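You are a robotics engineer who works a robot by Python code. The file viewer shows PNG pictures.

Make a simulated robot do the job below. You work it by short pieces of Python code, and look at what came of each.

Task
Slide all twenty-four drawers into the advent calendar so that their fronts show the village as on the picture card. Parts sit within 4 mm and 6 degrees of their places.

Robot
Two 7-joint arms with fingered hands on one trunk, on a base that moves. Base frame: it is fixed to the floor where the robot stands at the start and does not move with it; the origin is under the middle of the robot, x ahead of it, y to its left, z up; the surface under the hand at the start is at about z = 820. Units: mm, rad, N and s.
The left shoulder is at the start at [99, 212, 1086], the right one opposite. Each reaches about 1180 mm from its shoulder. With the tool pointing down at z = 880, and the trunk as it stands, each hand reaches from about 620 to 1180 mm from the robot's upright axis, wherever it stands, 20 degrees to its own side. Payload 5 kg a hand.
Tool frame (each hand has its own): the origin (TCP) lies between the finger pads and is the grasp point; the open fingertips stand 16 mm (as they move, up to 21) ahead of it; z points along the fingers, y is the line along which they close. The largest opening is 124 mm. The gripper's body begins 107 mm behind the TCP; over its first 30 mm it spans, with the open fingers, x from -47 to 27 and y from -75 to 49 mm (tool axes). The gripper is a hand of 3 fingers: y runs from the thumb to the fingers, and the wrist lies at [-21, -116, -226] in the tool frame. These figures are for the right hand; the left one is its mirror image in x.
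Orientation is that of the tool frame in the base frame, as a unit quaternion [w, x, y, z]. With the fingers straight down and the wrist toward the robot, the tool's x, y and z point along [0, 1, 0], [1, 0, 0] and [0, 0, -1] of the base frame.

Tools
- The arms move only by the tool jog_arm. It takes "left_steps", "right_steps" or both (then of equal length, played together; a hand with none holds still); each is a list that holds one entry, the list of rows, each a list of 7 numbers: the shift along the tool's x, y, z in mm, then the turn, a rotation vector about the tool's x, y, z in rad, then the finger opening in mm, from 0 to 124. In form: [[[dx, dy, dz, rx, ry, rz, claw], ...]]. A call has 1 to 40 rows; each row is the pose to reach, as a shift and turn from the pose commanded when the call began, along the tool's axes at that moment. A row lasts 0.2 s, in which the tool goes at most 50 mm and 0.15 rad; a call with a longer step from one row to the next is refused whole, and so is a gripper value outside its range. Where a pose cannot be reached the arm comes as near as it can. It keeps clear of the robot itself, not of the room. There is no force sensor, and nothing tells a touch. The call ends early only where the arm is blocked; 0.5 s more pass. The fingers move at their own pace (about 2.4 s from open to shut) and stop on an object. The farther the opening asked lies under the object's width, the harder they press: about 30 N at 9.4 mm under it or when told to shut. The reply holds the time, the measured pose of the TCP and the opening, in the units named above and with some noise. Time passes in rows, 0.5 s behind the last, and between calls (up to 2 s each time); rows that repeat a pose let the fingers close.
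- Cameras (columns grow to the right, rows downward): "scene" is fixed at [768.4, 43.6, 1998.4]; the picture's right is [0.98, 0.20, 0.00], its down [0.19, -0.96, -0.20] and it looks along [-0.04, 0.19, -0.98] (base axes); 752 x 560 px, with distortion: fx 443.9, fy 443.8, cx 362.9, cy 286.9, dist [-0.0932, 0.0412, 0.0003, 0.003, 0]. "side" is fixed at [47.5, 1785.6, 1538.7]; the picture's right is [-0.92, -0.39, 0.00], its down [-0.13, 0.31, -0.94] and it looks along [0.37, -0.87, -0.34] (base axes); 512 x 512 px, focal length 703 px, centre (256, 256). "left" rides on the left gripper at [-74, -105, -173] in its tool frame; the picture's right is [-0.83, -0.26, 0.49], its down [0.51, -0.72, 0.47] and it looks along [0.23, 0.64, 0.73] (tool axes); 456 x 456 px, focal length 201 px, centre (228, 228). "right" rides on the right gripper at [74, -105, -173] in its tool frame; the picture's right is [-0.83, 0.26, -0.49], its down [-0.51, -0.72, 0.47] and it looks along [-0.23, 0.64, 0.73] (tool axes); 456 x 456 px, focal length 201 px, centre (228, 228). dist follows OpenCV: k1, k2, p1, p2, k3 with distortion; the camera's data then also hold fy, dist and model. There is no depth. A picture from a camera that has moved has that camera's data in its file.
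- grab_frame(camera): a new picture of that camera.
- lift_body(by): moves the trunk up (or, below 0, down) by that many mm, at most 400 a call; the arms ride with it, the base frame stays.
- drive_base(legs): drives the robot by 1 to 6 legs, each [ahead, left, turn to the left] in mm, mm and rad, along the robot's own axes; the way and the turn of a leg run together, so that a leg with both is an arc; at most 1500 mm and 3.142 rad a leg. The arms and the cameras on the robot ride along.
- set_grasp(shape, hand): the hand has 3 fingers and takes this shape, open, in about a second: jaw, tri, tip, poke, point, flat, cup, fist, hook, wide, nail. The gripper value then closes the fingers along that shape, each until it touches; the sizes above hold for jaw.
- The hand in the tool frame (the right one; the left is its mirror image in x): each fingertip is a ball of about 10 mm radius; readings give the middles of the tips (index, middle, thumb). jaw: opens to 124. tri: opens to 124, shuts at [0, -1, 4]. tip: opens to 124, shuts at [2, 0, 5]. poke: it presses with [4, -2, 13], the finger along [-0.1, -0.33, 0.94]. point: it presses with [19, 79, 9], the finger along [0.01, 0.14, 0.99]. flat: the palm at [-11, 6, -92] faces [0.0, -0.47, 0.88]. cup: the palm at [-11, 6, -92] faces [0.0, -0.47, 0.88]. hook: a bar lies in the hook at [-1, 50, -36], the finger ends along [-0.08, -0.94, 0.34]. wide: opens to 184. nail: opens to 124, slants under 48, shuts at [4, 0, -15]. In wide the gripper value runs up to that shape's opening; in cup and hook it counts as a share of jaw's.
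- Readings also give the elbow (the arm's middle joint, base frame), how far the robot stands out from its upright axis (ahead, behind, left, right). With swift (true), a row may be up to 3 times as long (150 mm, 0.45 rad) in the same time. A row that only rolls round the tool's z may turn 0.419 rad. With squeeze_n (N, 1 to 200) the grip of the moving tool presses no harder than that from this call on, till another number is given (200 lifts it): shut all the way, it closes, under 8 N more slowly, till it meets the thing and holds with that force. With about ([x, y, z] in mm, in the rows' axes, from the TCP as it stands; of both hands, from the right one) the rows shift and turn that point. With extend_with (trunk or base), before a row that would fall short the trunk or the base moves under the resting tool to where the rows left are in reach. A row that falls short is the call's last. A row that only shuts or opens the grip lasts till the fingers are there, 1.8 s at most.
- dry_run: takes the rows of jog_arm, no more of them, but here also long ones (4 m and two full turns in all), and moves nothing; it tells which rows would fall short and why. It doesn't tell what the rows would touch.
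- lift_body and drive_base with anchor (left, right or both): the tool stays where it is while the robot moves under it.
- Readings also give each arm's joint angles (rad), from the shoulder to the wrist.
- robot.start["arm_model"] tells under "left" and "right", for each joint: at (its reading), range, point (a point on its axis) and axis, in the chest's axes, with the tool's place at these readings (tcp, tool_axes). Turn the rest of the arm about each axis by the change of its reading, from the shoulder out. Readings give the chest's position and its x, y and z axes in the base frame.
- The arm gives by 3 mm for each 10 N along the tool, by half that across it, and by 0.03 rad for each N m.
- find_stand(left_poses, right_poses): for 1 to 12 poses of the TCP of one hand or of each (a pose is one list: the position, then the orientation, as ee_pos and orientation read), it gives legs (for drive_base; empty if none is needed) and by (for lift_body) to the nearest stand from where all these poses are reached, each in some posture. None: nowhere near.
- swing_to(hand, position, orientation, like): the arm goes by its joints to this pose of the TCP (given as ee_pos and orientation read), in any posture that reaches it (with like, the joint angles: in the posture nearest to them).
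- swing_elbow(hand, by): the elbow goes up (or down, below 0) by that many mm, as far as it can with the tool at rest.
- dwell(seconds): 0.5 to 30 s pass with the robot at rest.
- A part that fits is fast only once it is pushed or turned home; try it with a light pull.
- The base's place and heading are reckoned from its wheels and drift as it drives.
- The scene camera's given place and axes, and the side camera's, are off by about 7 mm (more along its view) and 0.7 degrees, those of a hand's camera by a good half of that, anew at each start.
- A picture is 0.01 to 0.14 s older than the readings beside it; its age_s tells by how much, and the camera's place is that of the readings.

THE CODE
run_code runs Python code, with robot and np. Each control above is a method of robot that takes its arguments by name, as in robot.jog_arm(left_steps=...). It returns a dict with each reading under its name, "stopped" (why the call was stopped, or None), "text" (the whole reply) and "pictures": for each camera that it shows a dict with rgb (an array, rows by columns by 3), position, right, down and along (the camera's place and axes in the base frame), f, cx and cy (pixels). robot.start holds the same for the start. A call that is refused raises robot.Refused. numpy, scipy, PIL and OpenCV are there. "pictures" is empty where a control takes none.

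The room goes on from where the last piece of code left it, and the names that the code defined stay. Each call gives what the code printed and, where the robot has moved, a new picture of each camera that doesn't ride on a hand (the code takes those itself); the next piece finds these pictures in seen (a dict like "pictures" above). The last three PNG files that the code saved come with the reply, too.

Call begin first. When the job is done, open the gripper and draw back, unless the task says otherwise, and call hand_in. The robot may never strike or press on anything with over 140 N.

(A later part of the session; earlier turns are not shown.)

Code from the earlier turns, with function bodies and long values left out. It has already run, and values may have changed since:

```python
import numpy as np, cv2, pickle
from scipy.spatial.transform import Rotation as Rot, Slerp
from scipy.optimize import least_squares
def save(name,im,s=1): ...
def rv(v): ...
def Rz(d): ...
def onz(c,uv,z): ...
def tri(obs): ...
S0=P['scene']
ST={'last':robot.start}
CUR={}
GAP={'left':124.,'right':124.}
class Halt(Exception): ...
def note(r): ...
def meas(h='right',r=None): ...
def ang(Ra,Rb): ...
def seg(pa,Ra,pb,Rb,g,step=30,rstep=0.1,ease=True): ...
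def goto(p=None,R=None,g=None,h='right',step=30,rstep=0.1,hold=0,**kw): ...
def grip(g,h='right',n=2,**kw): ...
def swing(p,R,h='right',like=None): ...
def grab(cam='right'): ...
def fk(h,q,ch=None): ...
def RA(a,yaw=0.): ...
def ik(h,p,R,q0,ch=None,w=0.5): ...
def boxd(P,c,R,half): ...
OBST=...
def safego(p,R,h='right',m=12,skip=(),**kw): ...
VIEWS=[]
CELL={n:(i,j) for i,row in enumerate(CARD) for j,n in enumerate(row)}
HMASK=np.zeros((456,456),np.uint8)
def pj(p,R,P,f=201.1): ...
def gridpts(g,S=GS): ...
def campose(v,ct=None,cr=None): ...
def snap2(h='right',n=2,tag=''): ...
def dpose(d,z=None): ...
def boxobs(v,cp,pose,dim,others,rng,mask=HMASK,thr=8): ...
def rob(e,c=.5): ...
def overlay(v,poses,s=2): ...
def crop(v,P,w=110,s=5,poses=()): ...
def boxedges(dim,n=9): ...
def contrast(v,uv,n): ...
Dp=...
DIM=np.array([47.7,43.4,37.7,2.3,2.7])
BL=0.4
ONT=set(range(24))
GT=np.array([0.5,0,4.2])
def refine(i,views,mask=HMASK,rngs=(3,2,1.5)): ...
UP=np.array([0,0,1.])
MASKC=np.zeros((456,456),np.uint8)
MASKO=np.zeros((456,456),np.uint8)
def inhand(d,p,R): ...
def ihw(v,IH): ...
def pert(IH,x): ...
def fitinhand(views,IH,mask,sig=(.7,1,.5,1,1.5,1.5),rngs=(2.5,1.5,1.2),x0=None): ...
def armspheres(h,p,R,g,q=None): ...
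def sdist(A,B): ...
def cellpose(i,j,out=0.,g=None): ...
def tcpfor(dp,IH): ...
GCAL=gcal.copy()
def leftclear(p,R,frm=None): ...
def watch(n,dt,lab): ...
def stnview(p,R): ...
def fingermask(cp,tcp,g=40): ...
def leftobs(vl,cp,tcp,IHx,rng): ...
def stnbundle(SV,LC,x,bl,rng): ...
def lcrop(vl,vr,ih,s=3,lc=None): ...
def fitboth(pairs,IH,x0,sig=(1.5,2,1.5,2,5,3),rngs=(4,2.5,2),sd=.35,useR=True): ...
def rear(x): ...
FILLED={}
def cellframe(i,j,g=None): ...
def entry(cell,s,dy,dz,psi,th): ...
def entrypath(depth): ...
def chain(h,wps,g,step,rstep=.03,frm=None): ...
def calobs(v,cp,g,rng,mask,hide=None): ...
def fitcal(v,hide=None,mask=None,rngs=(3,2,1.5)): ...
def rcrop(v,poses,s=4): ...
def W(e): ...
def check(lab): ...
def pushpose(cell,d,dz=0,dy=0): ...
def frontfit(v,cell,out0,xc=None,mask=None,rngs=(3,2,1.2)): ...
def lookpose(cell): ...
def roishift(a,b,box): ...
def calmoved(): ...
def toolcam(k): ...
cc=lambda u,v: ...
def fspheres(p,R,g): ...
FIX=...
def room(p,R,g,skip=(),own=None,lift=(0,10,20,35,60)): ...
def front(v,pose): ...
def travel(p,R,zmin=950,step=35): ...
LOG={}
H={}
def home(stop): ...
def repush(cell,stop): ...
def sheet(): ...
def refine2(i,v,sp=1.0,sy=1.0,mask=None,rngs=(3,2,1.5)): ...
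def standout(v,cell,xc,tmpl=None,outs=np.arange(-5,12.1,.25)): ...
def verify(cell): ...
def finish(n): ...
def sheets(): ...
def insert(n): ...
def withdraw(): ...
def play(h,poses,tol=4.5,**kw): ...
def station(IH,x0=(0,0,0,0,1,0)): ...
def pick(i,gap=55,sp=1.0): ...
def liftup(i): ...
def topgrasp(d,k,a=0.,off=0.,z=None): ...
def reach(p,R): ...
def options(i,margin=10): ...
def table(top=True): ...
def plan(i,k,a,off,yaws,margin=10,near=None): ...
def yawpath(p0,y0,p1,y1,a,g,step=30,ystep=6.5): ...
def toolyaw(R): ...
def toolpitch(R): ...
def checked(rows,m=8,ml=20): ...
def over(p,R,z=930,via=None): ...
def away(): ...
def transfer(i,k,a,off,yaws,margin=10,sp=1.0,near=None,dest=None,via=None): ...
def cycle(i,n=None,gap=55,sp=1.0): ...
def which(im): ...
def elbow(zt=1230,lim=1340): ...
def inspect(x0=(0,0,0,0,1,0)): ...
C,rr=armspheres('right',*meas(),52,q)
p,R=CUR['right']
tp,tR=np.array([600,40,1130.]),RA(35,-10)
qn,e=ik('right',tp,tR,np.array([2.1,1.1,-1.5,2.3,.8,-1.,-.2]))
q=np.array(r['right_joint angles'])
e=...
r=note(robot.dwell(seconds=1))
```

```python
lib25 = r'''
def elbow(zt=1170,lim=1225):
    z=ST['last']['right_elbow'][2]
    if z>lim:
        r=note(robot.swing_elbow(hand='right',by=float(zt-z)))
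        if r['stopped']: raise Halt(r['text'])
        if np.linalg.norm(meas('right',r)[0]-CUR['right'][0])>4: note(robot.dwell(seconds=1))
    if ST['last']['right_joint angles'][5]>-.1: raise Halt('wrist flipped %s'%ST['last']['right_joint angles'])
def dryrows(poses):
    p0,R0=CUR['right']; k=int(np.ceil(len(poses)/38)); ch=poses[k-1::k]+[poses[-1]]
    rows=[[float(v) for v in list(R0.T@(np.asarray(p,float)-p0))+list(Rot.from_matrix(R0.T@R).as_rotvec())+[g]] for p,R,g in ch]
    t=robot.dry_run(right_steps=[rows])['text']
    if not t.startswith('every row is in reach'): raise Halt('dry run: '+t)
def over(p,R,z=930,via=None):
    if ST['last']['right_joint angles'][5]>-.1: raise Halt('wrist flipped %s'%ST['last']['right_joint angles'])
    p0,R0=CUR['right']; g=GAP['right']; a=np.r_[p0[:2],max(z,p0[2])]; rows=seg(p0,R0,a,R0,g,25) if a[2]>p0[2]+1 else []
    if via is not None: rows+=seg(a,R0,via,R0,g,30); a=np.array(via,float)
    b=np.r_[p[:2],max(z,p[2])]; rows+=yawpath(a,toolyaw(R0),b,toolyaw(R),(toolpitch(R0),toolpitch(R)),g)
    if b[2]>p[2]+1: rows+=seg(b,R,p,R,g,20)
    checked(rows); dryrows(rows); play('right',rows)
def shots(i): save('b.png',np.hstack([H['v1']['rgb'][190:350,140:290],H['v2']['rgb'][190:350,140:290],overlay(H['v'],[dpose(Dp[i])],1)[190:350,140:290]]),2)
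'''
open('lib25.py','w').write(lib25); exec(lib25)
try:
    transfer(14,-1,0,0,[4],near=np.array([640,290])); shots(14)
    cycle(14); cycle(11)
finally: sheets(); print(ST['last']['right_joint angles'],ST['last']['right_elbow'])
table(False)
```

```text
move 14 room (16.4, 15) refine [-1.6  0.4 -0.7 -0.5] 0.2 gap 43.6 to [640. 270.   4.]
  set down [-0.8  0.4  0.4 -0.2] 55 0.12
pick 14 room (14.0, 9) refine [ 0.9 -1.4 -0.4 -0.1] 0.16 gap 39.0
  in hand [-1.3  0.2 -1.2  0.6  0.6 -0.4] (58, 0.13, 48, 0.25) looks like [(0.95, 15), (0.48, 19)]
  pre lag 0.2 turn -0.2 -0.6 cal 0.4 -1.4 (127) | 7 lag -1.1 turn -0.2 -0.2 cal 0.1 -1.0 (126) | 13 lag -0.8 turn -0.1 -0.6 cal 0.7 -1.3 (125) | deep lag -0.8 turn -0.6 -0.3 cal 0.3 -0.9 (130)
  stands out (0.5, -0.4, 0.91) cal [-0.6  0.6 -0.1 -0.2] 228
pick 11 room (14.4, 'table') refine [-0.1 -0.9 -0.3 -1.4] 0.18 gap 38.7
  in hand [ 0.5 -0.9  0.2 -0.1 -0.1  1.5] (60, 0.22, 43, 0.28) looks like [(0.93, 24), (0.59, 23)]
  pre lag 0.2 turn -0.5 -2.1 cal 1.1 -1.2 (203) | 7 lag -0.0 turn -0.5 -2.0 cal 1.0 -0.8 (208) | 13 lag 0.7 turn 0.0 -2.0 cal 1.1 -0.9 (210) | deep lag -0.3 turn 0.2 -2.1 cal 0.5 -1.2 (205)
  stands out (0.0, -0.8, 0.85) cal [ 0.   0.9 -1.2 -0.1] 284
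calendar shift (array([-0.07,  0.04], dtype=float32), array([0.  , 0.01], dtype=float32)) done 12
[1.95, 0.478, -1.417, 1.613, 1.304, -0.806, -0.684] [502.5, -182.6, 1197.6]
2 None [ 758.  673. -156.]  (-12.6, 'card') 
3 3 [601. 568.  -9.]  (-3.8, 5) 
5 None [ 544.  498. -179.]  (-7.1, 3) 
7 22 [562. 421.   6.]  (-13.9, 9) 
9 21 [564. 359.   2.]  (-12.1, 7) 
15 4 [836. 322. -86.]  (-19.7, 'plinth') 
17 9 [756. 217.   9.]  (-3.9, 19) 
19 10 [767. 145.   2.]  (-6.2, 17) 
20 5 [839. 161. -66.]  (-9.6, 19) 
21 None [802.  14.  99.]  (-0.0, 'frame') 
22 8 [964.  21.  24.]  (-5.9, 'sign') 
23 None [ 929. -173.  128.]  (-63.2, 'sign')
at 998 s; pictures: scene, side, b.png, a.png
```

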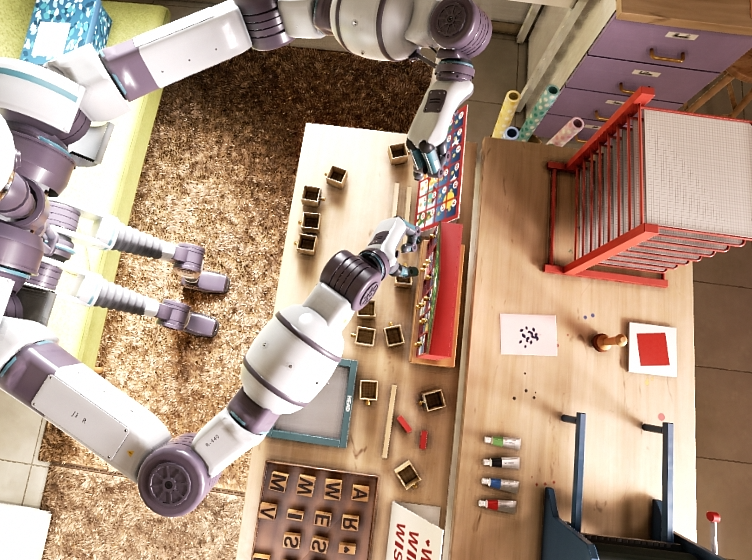

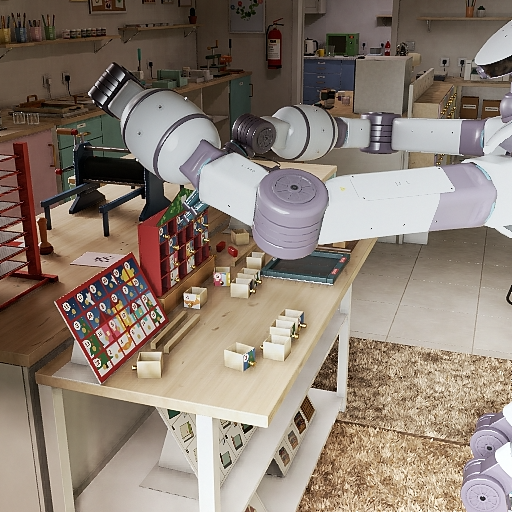

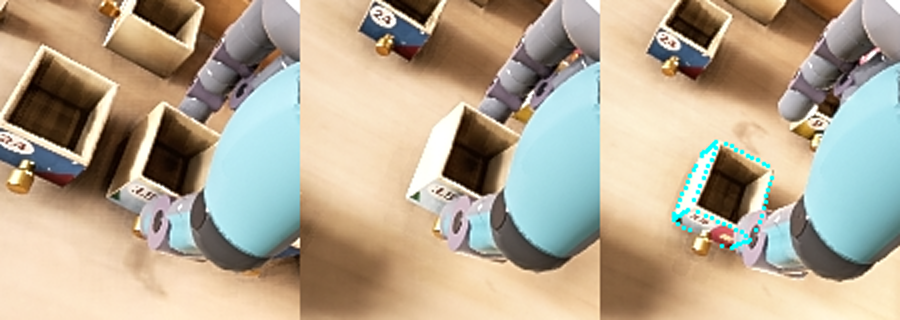

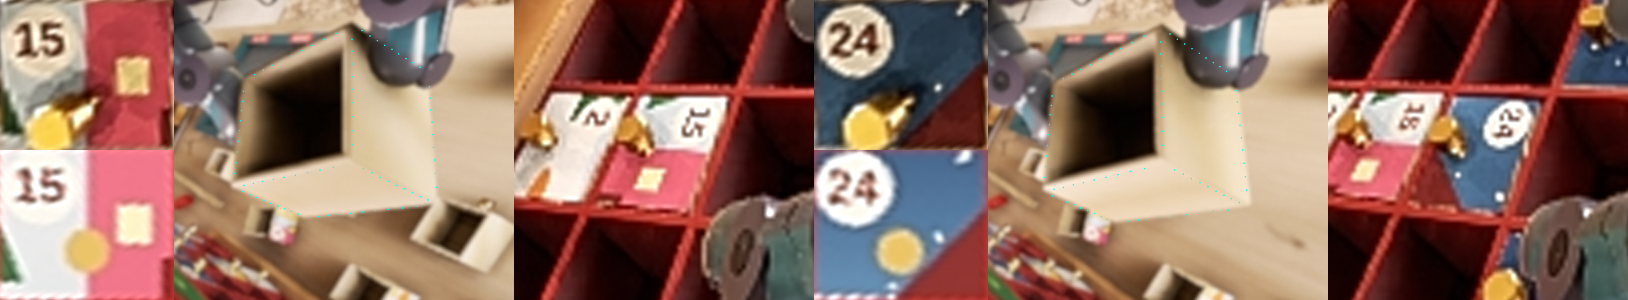

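```python
OBST['cal']=((910,266,955),Rz(4.1),(33,152,95)); FIX['cal']=((910.5,266.1,959),Rz(4.1),(33,150,89))
try:
    transfer(17,-1,0,0,[4],near=np.array([640,290]))
    cycle(17); cycle(19)
finally: sheets(); print(ST['last']['right_joint angles'],ST['last']['right_elbow'])
```

```text
move 17 room (19.5, 'table') refine [-1.9  1.2  0.5 -0.5] 0.08 gap 41.4 to [660. 290.   4.]
  set down [-1.4 -0.7  0.7  0. ] 57 0.11
pick 17 room (14.4, 'table') refine [ 0.3 -0.3 -0.6 -0.6] 0.2 gap 37.0
  in hand [-0.4 -2.4 -0.8  0.5  0.8  0.7] (62, 0.22, 44, 0.23) looks like [(0.98, 9), (0.63, 21)]
  pre lag -1.4 turn 0.2 -1.0 cal -0.4 -0.2 (191) | 7 lag -1.0 turn 1.4 -0.8 cal -0.1 -0.4 (226) | 13 lag -1.0 turn 1.8 -0.5 cal -0.2 -0.3 (228) | deep lag -0.8 turn 0.9 -0.5 cal -0.1 0.1 (232)
  stands out (-0.5, -0.8, 0.9) cal [-1.3 -1.2 -0.7  0.3] 200
pick 19 room (14.4, 'table') refine [-0.2  0.4 -0.6 -0.8] 0.2 gap 37.1
  in hand [-0.5 -1.2 -0.9  0.6  0.5  0.4] (59, 0.13, 43, 0.3) looks like [(0.96, 10), (0.61, 20)]
  pre lag 1.5 turn 0.5 1.3 cal -0.0 0.3 (3) | 7 lag 0.1 turn -1.5 -0.2 cal -0.2 -0.4 (12) | 13 lag -3.9 turn -3.8 0.3 cal -2.0 -0.4 (16) | deep lag -0.1 turn -4.3 0.3 cal 3.7 -0.3 (23)
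  stands out (-5.0, -0.8, 0.15) cal [ 2.  -3.9 -0.   0.2] 37
calendar shift (array([17.99, -0.53], dtype=float32), array([ 2.21, -0.57], dtype=float32)) done 14
[1.801, 0.777, -1.41, 1.635, 1.538, -0.688, -1.094] [419.2, -306.5, 1164.0]
at 1128 s; pictures: scene, side, a.png
```

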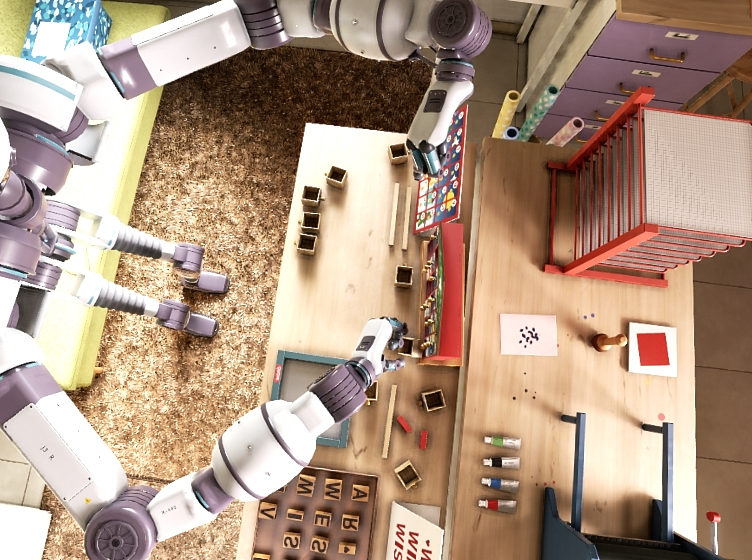

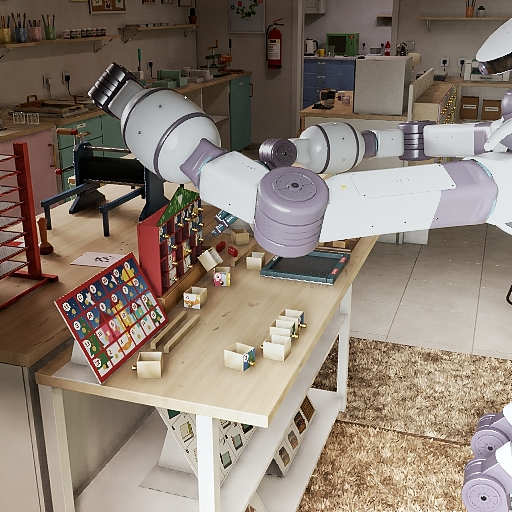

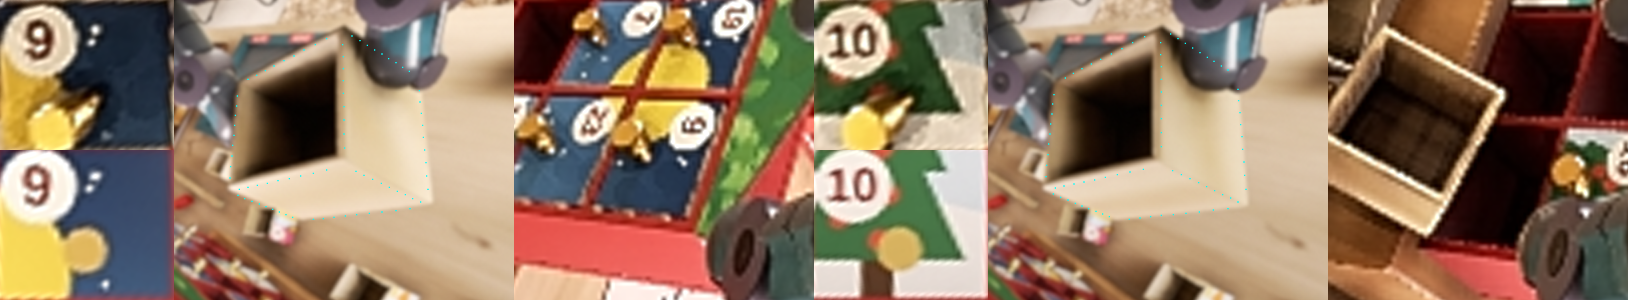

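```python
del FILLED[CELL[10]]; LOG.pop(10,None)
allv=[v for v in VIEWS[-8:] if v['h']=='right']
print([ (v['cmd'][0].round(0)) for v in allv])
save('b.png',np.hstack([cv2.resize(v['rgb'][200:360,150:290],None,fx=2.5,fy=2.5,interpolation=cv2.INTER_CUBIC) for v in allv[-5:]]))
goto(CUR['right'][0]+np.array([-40,0,30]),step=15)
M=[]
for p,R in [((810,130,1000),RA(45,-5)),((800,250,1060),RA(65,-25)),((790,150,1100),RA(70,0)@Rz(30))]:
    safego(np.array(p,float),R); M.append(snap2(n=2))
save('a.png',np.hstack([m['rgb'][100:456,40:290] for m in M]),2.2)
s=grab('scene')['rgb']; save('c.png',np.hstack([S0['rgb'][210:380,385:475],s[210:380,385:475]]),4)
```

```text
[array([749., 145., 848.]), array([ 726.,  482., 1189.]), array([839., 136., 902.]), array([866., 141., 905.]), array([872., 141., 906.]), array([881., 142., 905.]), array([852., 129., 967.])]
at 1137 s; pictures: scene, side, b.png, a.png, c.png
```

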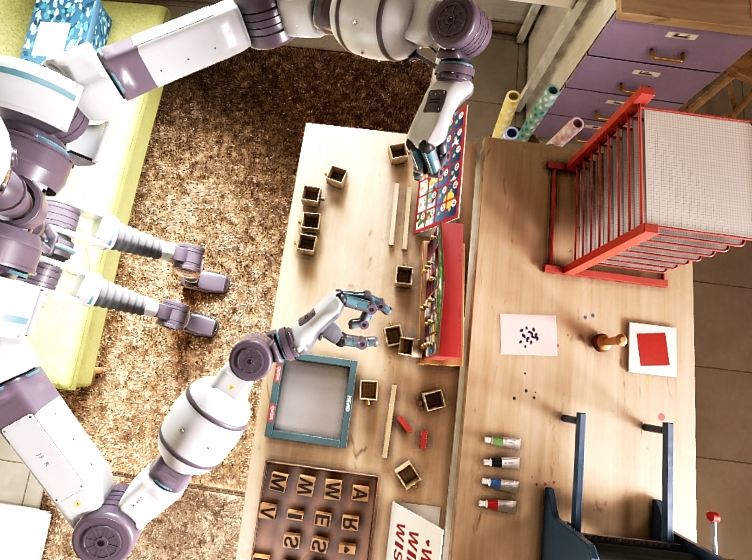

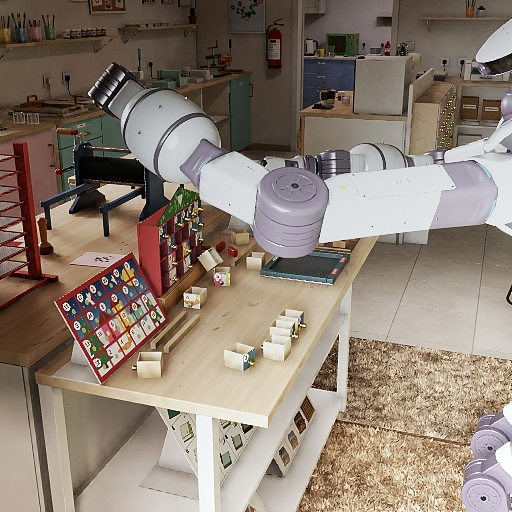

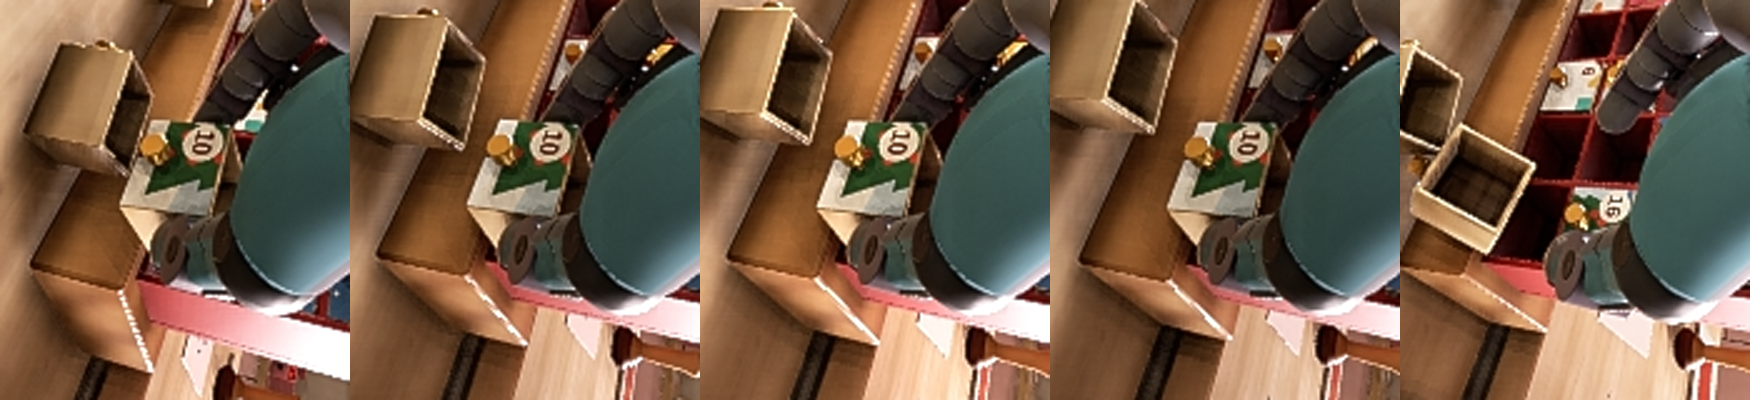

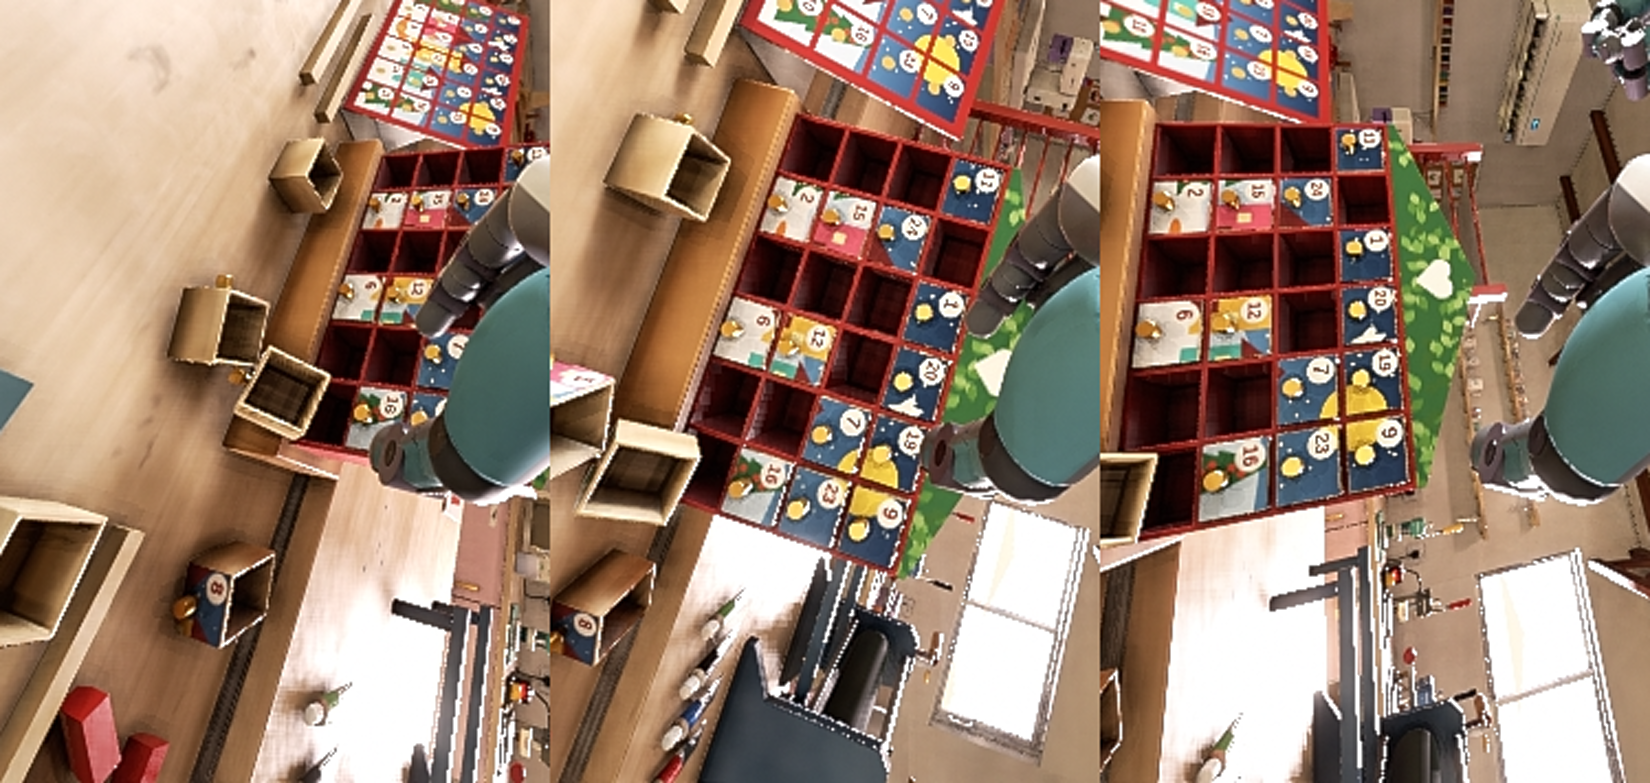

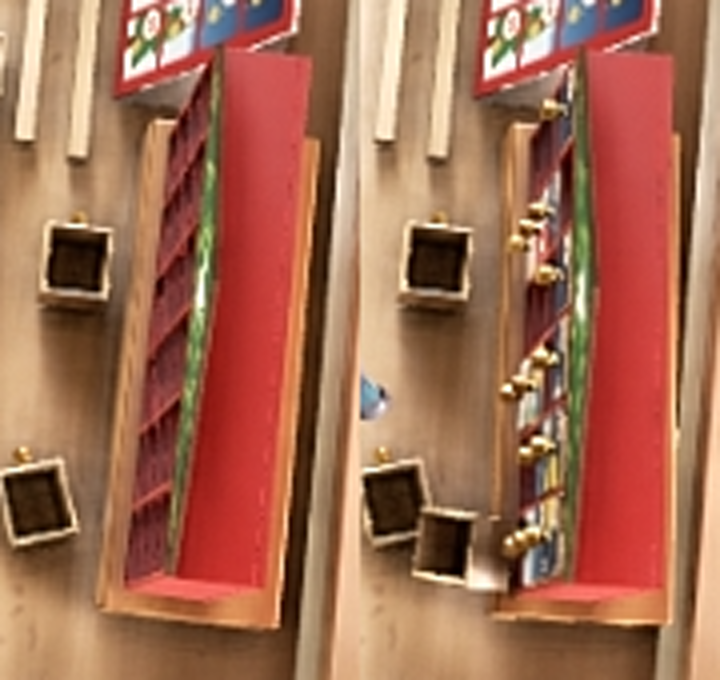

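```python
GCAL0=GCAL.copy()
safego(np.array([800,60,990.]),RA(25,-20)); M.append(snap2(n=2)); safego(np.array([800,60,990.]),RA(25,20)); M.append(snap2(n=2))
lib26 = r'''
def fitcalmulti(views,g0,rngs=(4,3,2,1.5),hide=None):
    mask=cv2.dilate(HMASK|MASKC|MASKO,np.ones((5,5))); g=g0.copy(); d=np.zeros((len(views),3))
    def G(x):
        gg=g0.copy(); gg[:4]=x[:4]; return gg
    for rng in rngs:
        O=[calobs(v,(campose(v)[0]+dd,campose(v)[1]),g,rng,mask,hide) for v,dd in zip(views,d)]
        def f(x):
            P=gridpts(G(x))[0]; return np.concatenate([((pj(campose(v)[0]+dd,campose(v)[1],P[i])-uv)*n).sum(1) for v,dd,(i,uv,n) in zip(views,x[4:].reshape(-1,3),O)])
        x=least_squares(lambda x:np.r_[rob(f(x))/.4,x[4:]/.15],np.r_[g[:4],d.ravel()]).x; g=G(x); d=x[4:].reshape(-1,3)
    return g,[len(o[0]) for o in O],round(float(np.median(np.abs(f(x)))),2)
def fitfree(views,pose,oth,rngs=(5,4,3,2,1.5),mask=None):
    mask=HMASK|MASKO if mask is None else mask; Pl=boxedges(DIM)[0]; p,R=pose
    for rng in rngs:
        O=[]
        for v in views:
            ob=boxobs(v,campose(v),(p,R),DIM,oth,rng,mask)
            if ob is not None: O.append((campose(v),ob,contrast(v,ob[1],ob[2])))
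        def f(x):
            Pw=Pl@(R@rv(np.radians(x[3:]))).T+p+x[:3]; return np.concatenate([((pj(*cp,Pw[i])-uv)*n).sum(1)+BL*c for cp,(i,uv,n),c in O])
        x=least_squares(lambda x:np.r_[rob(f(x),rng/3),x*.05],np.zeros(6)).x; e=f(x); p,R=p+x[:3],R@rv(np.radians(x[3:]))
    return (p,R),len(e),round(float(np.median(np.abs(e))),2)
'''
open('lib26.py','w').write(lib26); exec(lib26)
g0=GCAL.copy(); g0[0]+=10; g0[3]+=3.4
g,n,e=fitcalmulti(M[:3],g0); print(g,g-GCAL0,n,e); GCAL=g
# drawer 10: top corners from two views
a=lambda u,v:np.array([u/2.2+40,v/2.2+100])
cs=[tri([(M[0],a(*u0)),(M[1],a(u1[0]-550,u1[1]))]) for u0,u1 in (((268,343),(622,420)),((333,375),(700,447)),((303,429),(668,523)),((238,402),(581,502)))]
print(cs)
save('a.png',np.hstack([crop(v,np.array([870,145,870.]),110,4) for v in (M[0],M[1],M[3],M[4])]))
```

```text
[901.14 263.19 957.8    7.47   0.     0.    49.05  43.02   4.52   4.67] [10.49 -1.28 -1.03  3.35  0.    0.    0.    0.    0.    0.  ] [138, 390, 424] 0.2
[(array([865.49, 166.52, 858.54]), [0.6309000131276282, 0.8868902442115133]), (array([892.24, 160.03, 900.55]), [1.0362866187471722, 1.2825330240855666]), (array([883.51, 115.65, 902.33]), [0.7120088319605643, 0.8732150340296285]), (array([862.51, 119.6 , 860.11]), [0.3678461374682683, 0.5137127192460845])]
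at 1143 s; pictures: scene, side, a.png
```

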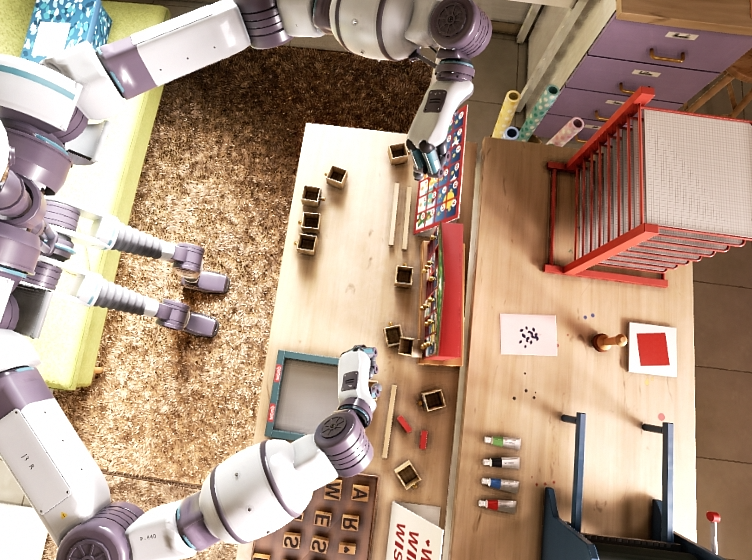

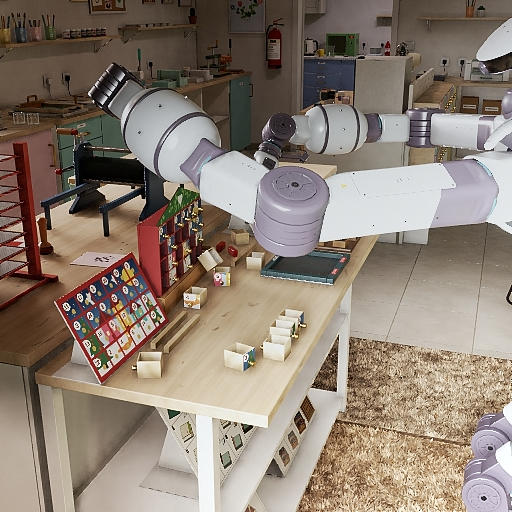

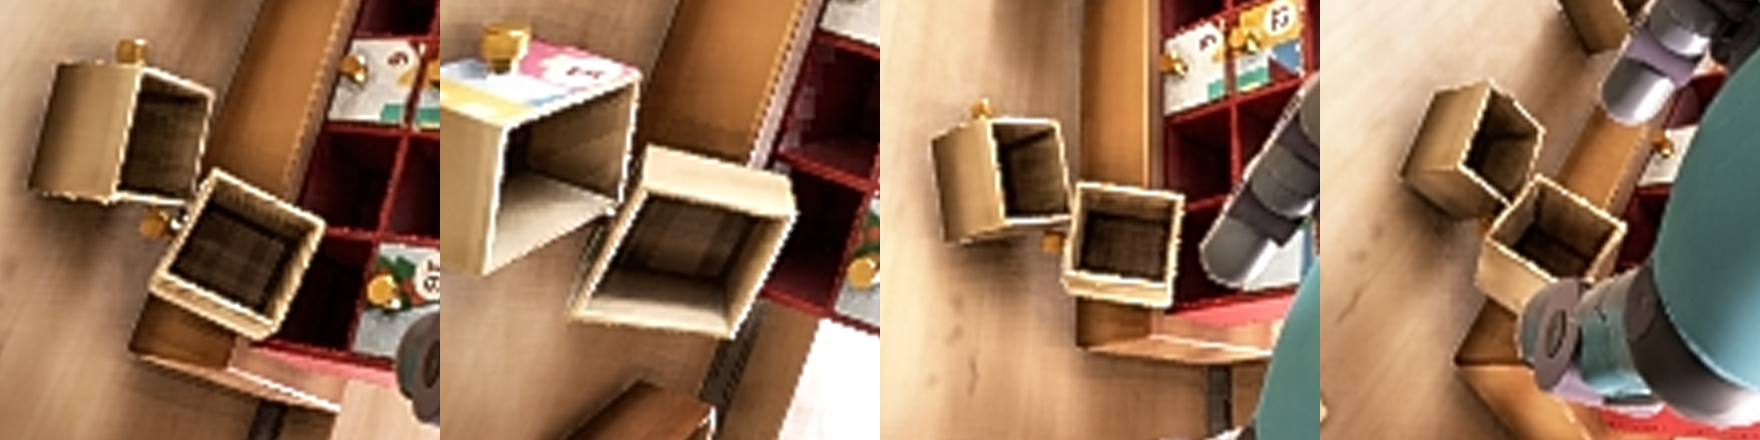

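```python
def cu(v,u,w): return pj(*campose(v),np.array([[870,145,870.]]))[0]-55+np.array([u,w])/4
C4=[tri([(M[0],cu(M[0],*a0)),(M[1],cu(M[1],*a1)),(M[3],cu(M[3],*a3))]) for a0,a1,a3 in (((217,167),(201,187),(196,183)),((327,218),(357,212),(304,194)),((283,315),(293,337),(293,284)),((160,280),(132,320),(187,273)))]
print(C4); Q=np.array([c[0] for c in C4]); Lc=np.array([(-1,1),(1,1),(1,-1),(-1,-1)])*DIM[:2]/2; Lc=np.c_[Lc,np.full(4,DIM[2])]
R10=Rot.align_vectors(Q-Q.mean(0),Lc-Lc.mean(0))[0].as_matrix(); p10=Q.mean(0)-R10@Lc.mean(0)
P10,n,e=fitfree([M[0],M[1],M[3],M[4]],(p10,R10),[dpose(Dp[20])]); print(P10[0],Rot.from_matrix(P10[1]).as_euler('ZYX',degrees=True),n,e)
P5,n,e=fitfree([M[0],M[1],M[3],M[4]],dpose(Dp[20]),[P10]); print(P5[0],Rot.from_matrix(P5[1]).as_euler('ZYX',degrees=True),n,e,Dp[20])
save('a.png',np.hstack([crop(v,np.array([870,145,870.]),110,4,[P10,P5]) for v in (M[0],M[1],M[3],M[4])]))
lib27 = r'''
def setcal(g):
    global GCAL; GCAL=g; R=Rz(g[3]); c=g[:3]
    FIX['cal']=(c+R@np.array([20,0,0]),R,(33,150,89)); FIX['plinth']=(np.r_[(c+R@np.array([26,0,0]))[:2],845],R,(40,162,26)); FIX['gable']=(np.r_[(c+R@np.array([2.5,0,0]))[:2],1065],R,(4,110,35))
    OBST['cal']=(c+R@np.array([20,0,-4]),R,(33,152,95)); OBST['gable']=(FIX['gable'][0],R,(6,110,35))
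'''
open('lib27.py','w').write(lib27); exec(lib27); setcal(GCAL)
Rc=Rz(GCAL[3]); cc=lambda v,u,w:cu(v,u,w)
for nm,o in (('plinth FR top',[(M[0],(168,300)),]),):pass
print('plinth front-right bottom',Rc.T@(onz(M[0],cu(M[0],130,353),820)[0]-GCAL[:3]),Rc.T@(onz(M[3],cu(M[3],197,343),820)[0]-GCAL[:3]),Rc.T@(onz(M[4],cu(M[4],133,362),820)[0]-GCAL[:3]))
```

```text
[(array([852.64, 157.46, 871.04]), [0.9583651086875401, 0.14261111698504503, 0.8431868657115339]), (array([884.55, 156.69, 905.84]), [0.5240933180732823, 0.09796280909265945, 0.401991132683349]), (array([882.98, 115.44, 903.93]), [1.4781326999062858, 0.9643345966363818, 1.046493292156381]), (array([856.93, 115.4 , 867.08]), [0.6597048172771705, 0.6801647242100483, 0.48693144382408193])]
[899.32 139.18 860.4 ] [ -4.53 -48.72   8.04] 294 0.19
[838.35 160.1  818.75] [-66.57  -0.72   0.02] 386 0.22 [838.85 160.58 -66.16]
plinth front-right bottom [  -6.81 -162.42 -137.8 ] [  -8.55 -160.05 -137.8 ] [  -9.19 -161.35 -137.8 ]
at 1143 s; pictures: a.png
```

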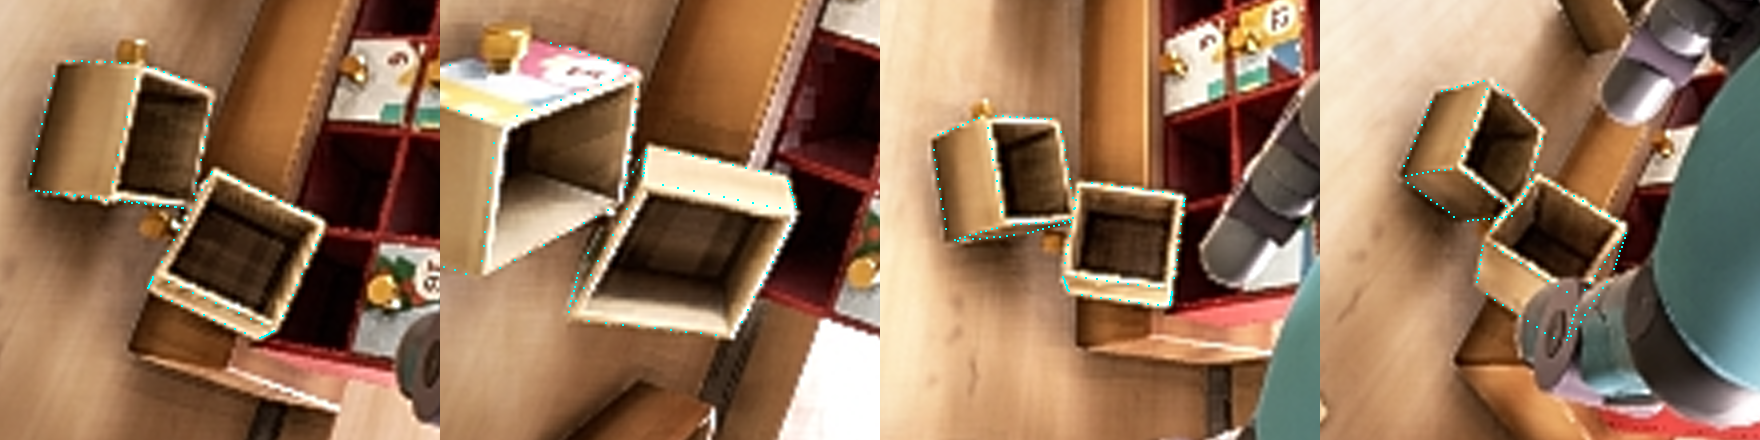

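```python
R=P10[1]@RA(0,0); gp=np.array([5,0,27.]); p=P10[0]+P10[1]@gp-R@GT; zt_=P10[1][:,2]
print(p,toolyaw(R),toolpitch(R),[room(p+zt_*d,R,54,lift=(0,)) for d in (0,10,25,50)],reach(p,R))
safego(p+zt_*75+UP*15,R); grip(54); goto(p+zt_*45,R,step=12); v=snap2(); Pn,n,e=fitfree([v],P10,[P5],rngs=(2.5,1.5)); print(Pn[0]-P10[0],ang(Pn[1],P10[1]),n,e)
goto(p+zt_*16,R,step=10); goto(p,R,step=5); H['v1']=snap2(); r=grip(36,n=4); print(r['right_finger_gap']); H['v2']=snap2()
goto(p+np.array([-4,-2,10]),R,step=3); goto(p+np.array([-14,-5,26]),R,step=5); goto(p+np.array([-60,-5,55]),R,step=15); v=snap2()
IH10=(R.T@(P10[0]-p),R.T@P10[1]); print(fitfree([v],ihw(v,IH10),[],rngs=(3,2,1.5),mask=HMASK|MASKC)[0][0]-ihw(v,IH10)[0])
save('a.png',np.hstack([rcrop(x_,[ihw(x_,IH10)]) for x_ in (H['v1'],H['v2'],v)]))
```

```text
[879.44 136.37 884.91] 1.5374607554854987 49.12686130600466 [(8.0, 'cal'), (15.6, 'cal'), (26.9, 'cal'), (45.9, 'cal')] True
[-0.75  1.63  0.78] 0.6181415554479057 60 0.18
39.1
[12.25  5.77 -6.53]
at 1160 s; pictures: scene, side, a.png
```

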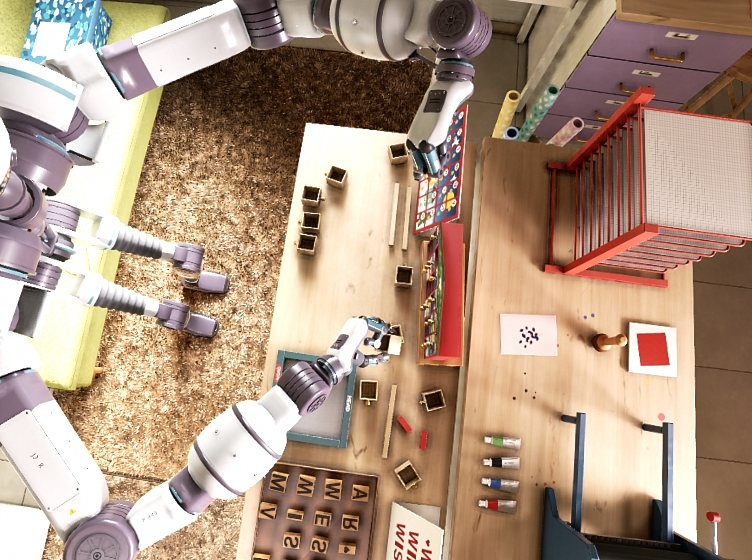

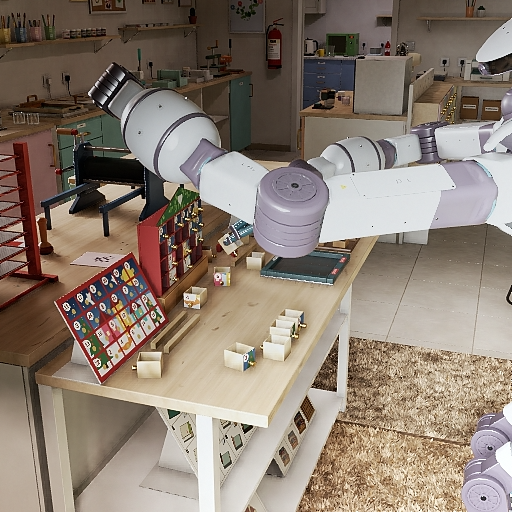

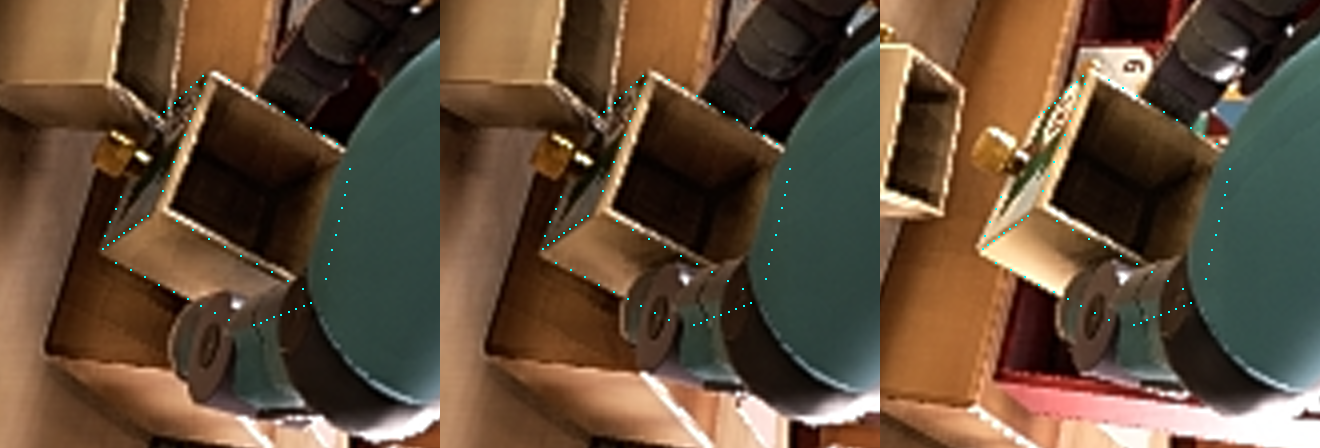

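```python
d=np.array([660,290,4.]); p2,R2=tcpfor(dpose(d),IH10)
goto(CUR['right'][0]+np.array([-50,0,10]),step=20); over(p2+UP*30,R2,z=930)
goto(p2+UP*8,R2,step=10); goto(p2+UP*.3,R2,step=3,hold=1); grip(54,n=3); goto(p2+UP*18,R2,step=8); goto(p2+UP*60,R2,step=20)
Dp[19]=d; ONT.add(19); v=snap2(); dd,n,e=refine2(19,v,2,3,rngs=(4,3,2,1.5)); Dp[19]+=dd[:3]; print(dd,n,e)
Dp[20]=[838.6,160.4,-66.4]; print(options(20),options(15))
transfer(20,1,15,0,[-10],near=np.array([680,160])); shots(20)
transfer(15,1,15,0,[-10],near=np.array([680,420]))
```

```text
[ 1.59 -0.23 -0.92  0.14] 63 0.14
[(0, -66, 30, -8, (6.9, 'cal'), True, 181), (1, 24, 15, 0, (2.0, 20), True, 284)] [(0, -86, 0, 0, (-24.1, 'cal'), True, 97), (1, 4, 15, 0, (2.0, 15), True, 139)]
move 20 room (10.0, 'cal') refine [-1.4  0.2  0.4 -0.2] 0.13 gap 41.9 to [680. 150. -10.]
  set down [ 1.   1.5 -1.  -0.4] 81 0.19
move 15 room (10.2, 'cal') refine [-1.3 -1.   0.3 -0.5] 0.14 gap 41.7 to [660. 390. -10.]
  set down [ 0.2 -0.2 -0.9  0.1] 87 0.1
at 1224 s; pictures: scene, side, b.png
```

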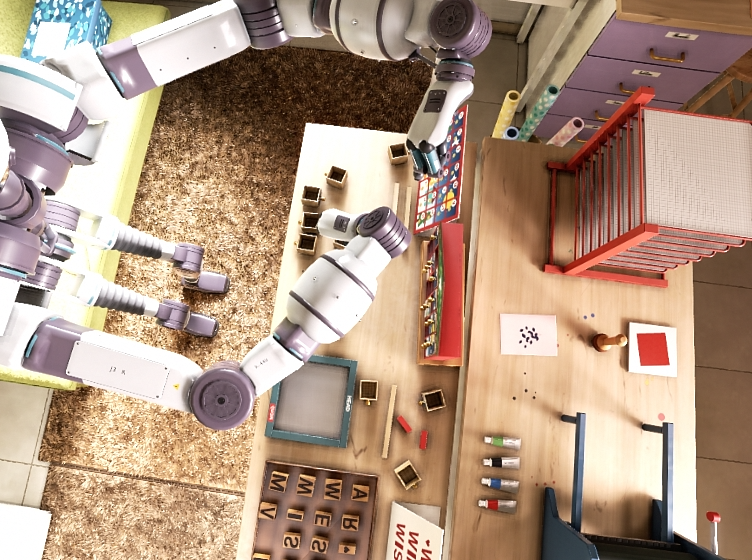

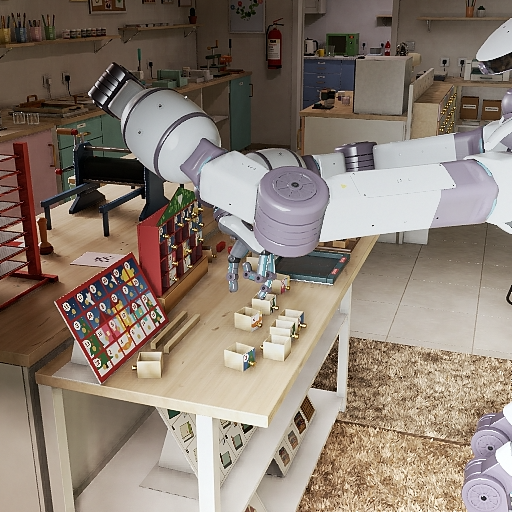

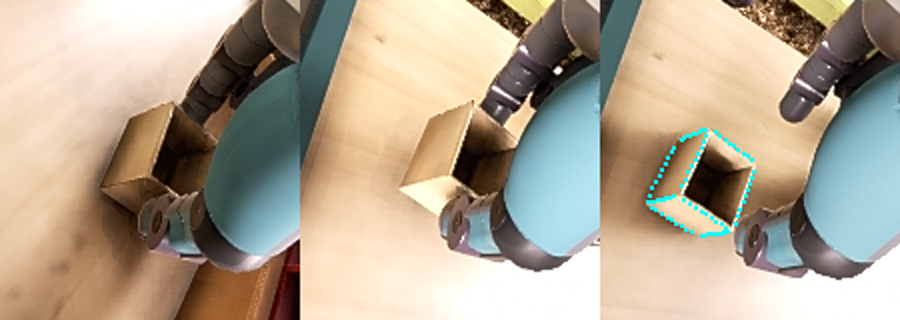

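```python
over(np.array([700,250,1000.]),RA(15,0),z=960); print(ST['last']['right_joint angles'],ST['last']['right_elbow'])
N=[]
for p,R in [((850,-40,1020),RA(20,-20)),((880,-60,1060),RA(0,-90)),((860,-150,1080),RA(10,-60)),((800,-170,1040),RA(35,-40))]:
    over(np.array(p,float),R,z=1000); N.append(snap2(n=2))
save('a.png',np.hstack([m['rgb'][:,:300] for m in N]),1.5)
```

```text
Traceback (most recent call last):
  File "code63", line 2, in <module>
    over(np.array([700,250,1000.]),RA(15,0),z=960); print(ST['last']['right_joint angles'],ST['last']['right_elbow'])
    ~~~~^^^^^^^^^^^^^^^^^^^^^^^^^^^^^^^^^^^^^^^^^^
Halt: path [659.9  389.41 960.  ] {'cal': 89, 'gable': 61, 'card': 177, 'sign': 486, 'rack': 329} left 20
at 1224 s; pictures: none, as the robot has not moved
```

```python
over(np.array([680,260,925.]),RA(15,0),z=915); print(ST['last']['right_joint angles'],ST['last']['right_elbow'])
N=[]
for p,R in [((850,-40,1020),RA(20,-20)),((880,-60,1060),RA(0,-90)),((860,-150,1080),RA(10,-60)),((800,-170,1040),RA(35,-40))]:
    over(np.array(p,float),R,z=1000); N.append(snap2(n=2))
save('a.png',np.hstack([m['rgb'][:,:300] for m in N]),1.5)
```

```text
[1.82, 0.658, -1.501, 1.874, 1.407, -0.867, -0.452] [452.6, -255.5, 1160.0]
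at 1241 s; pictures: scene, side, a.png
```

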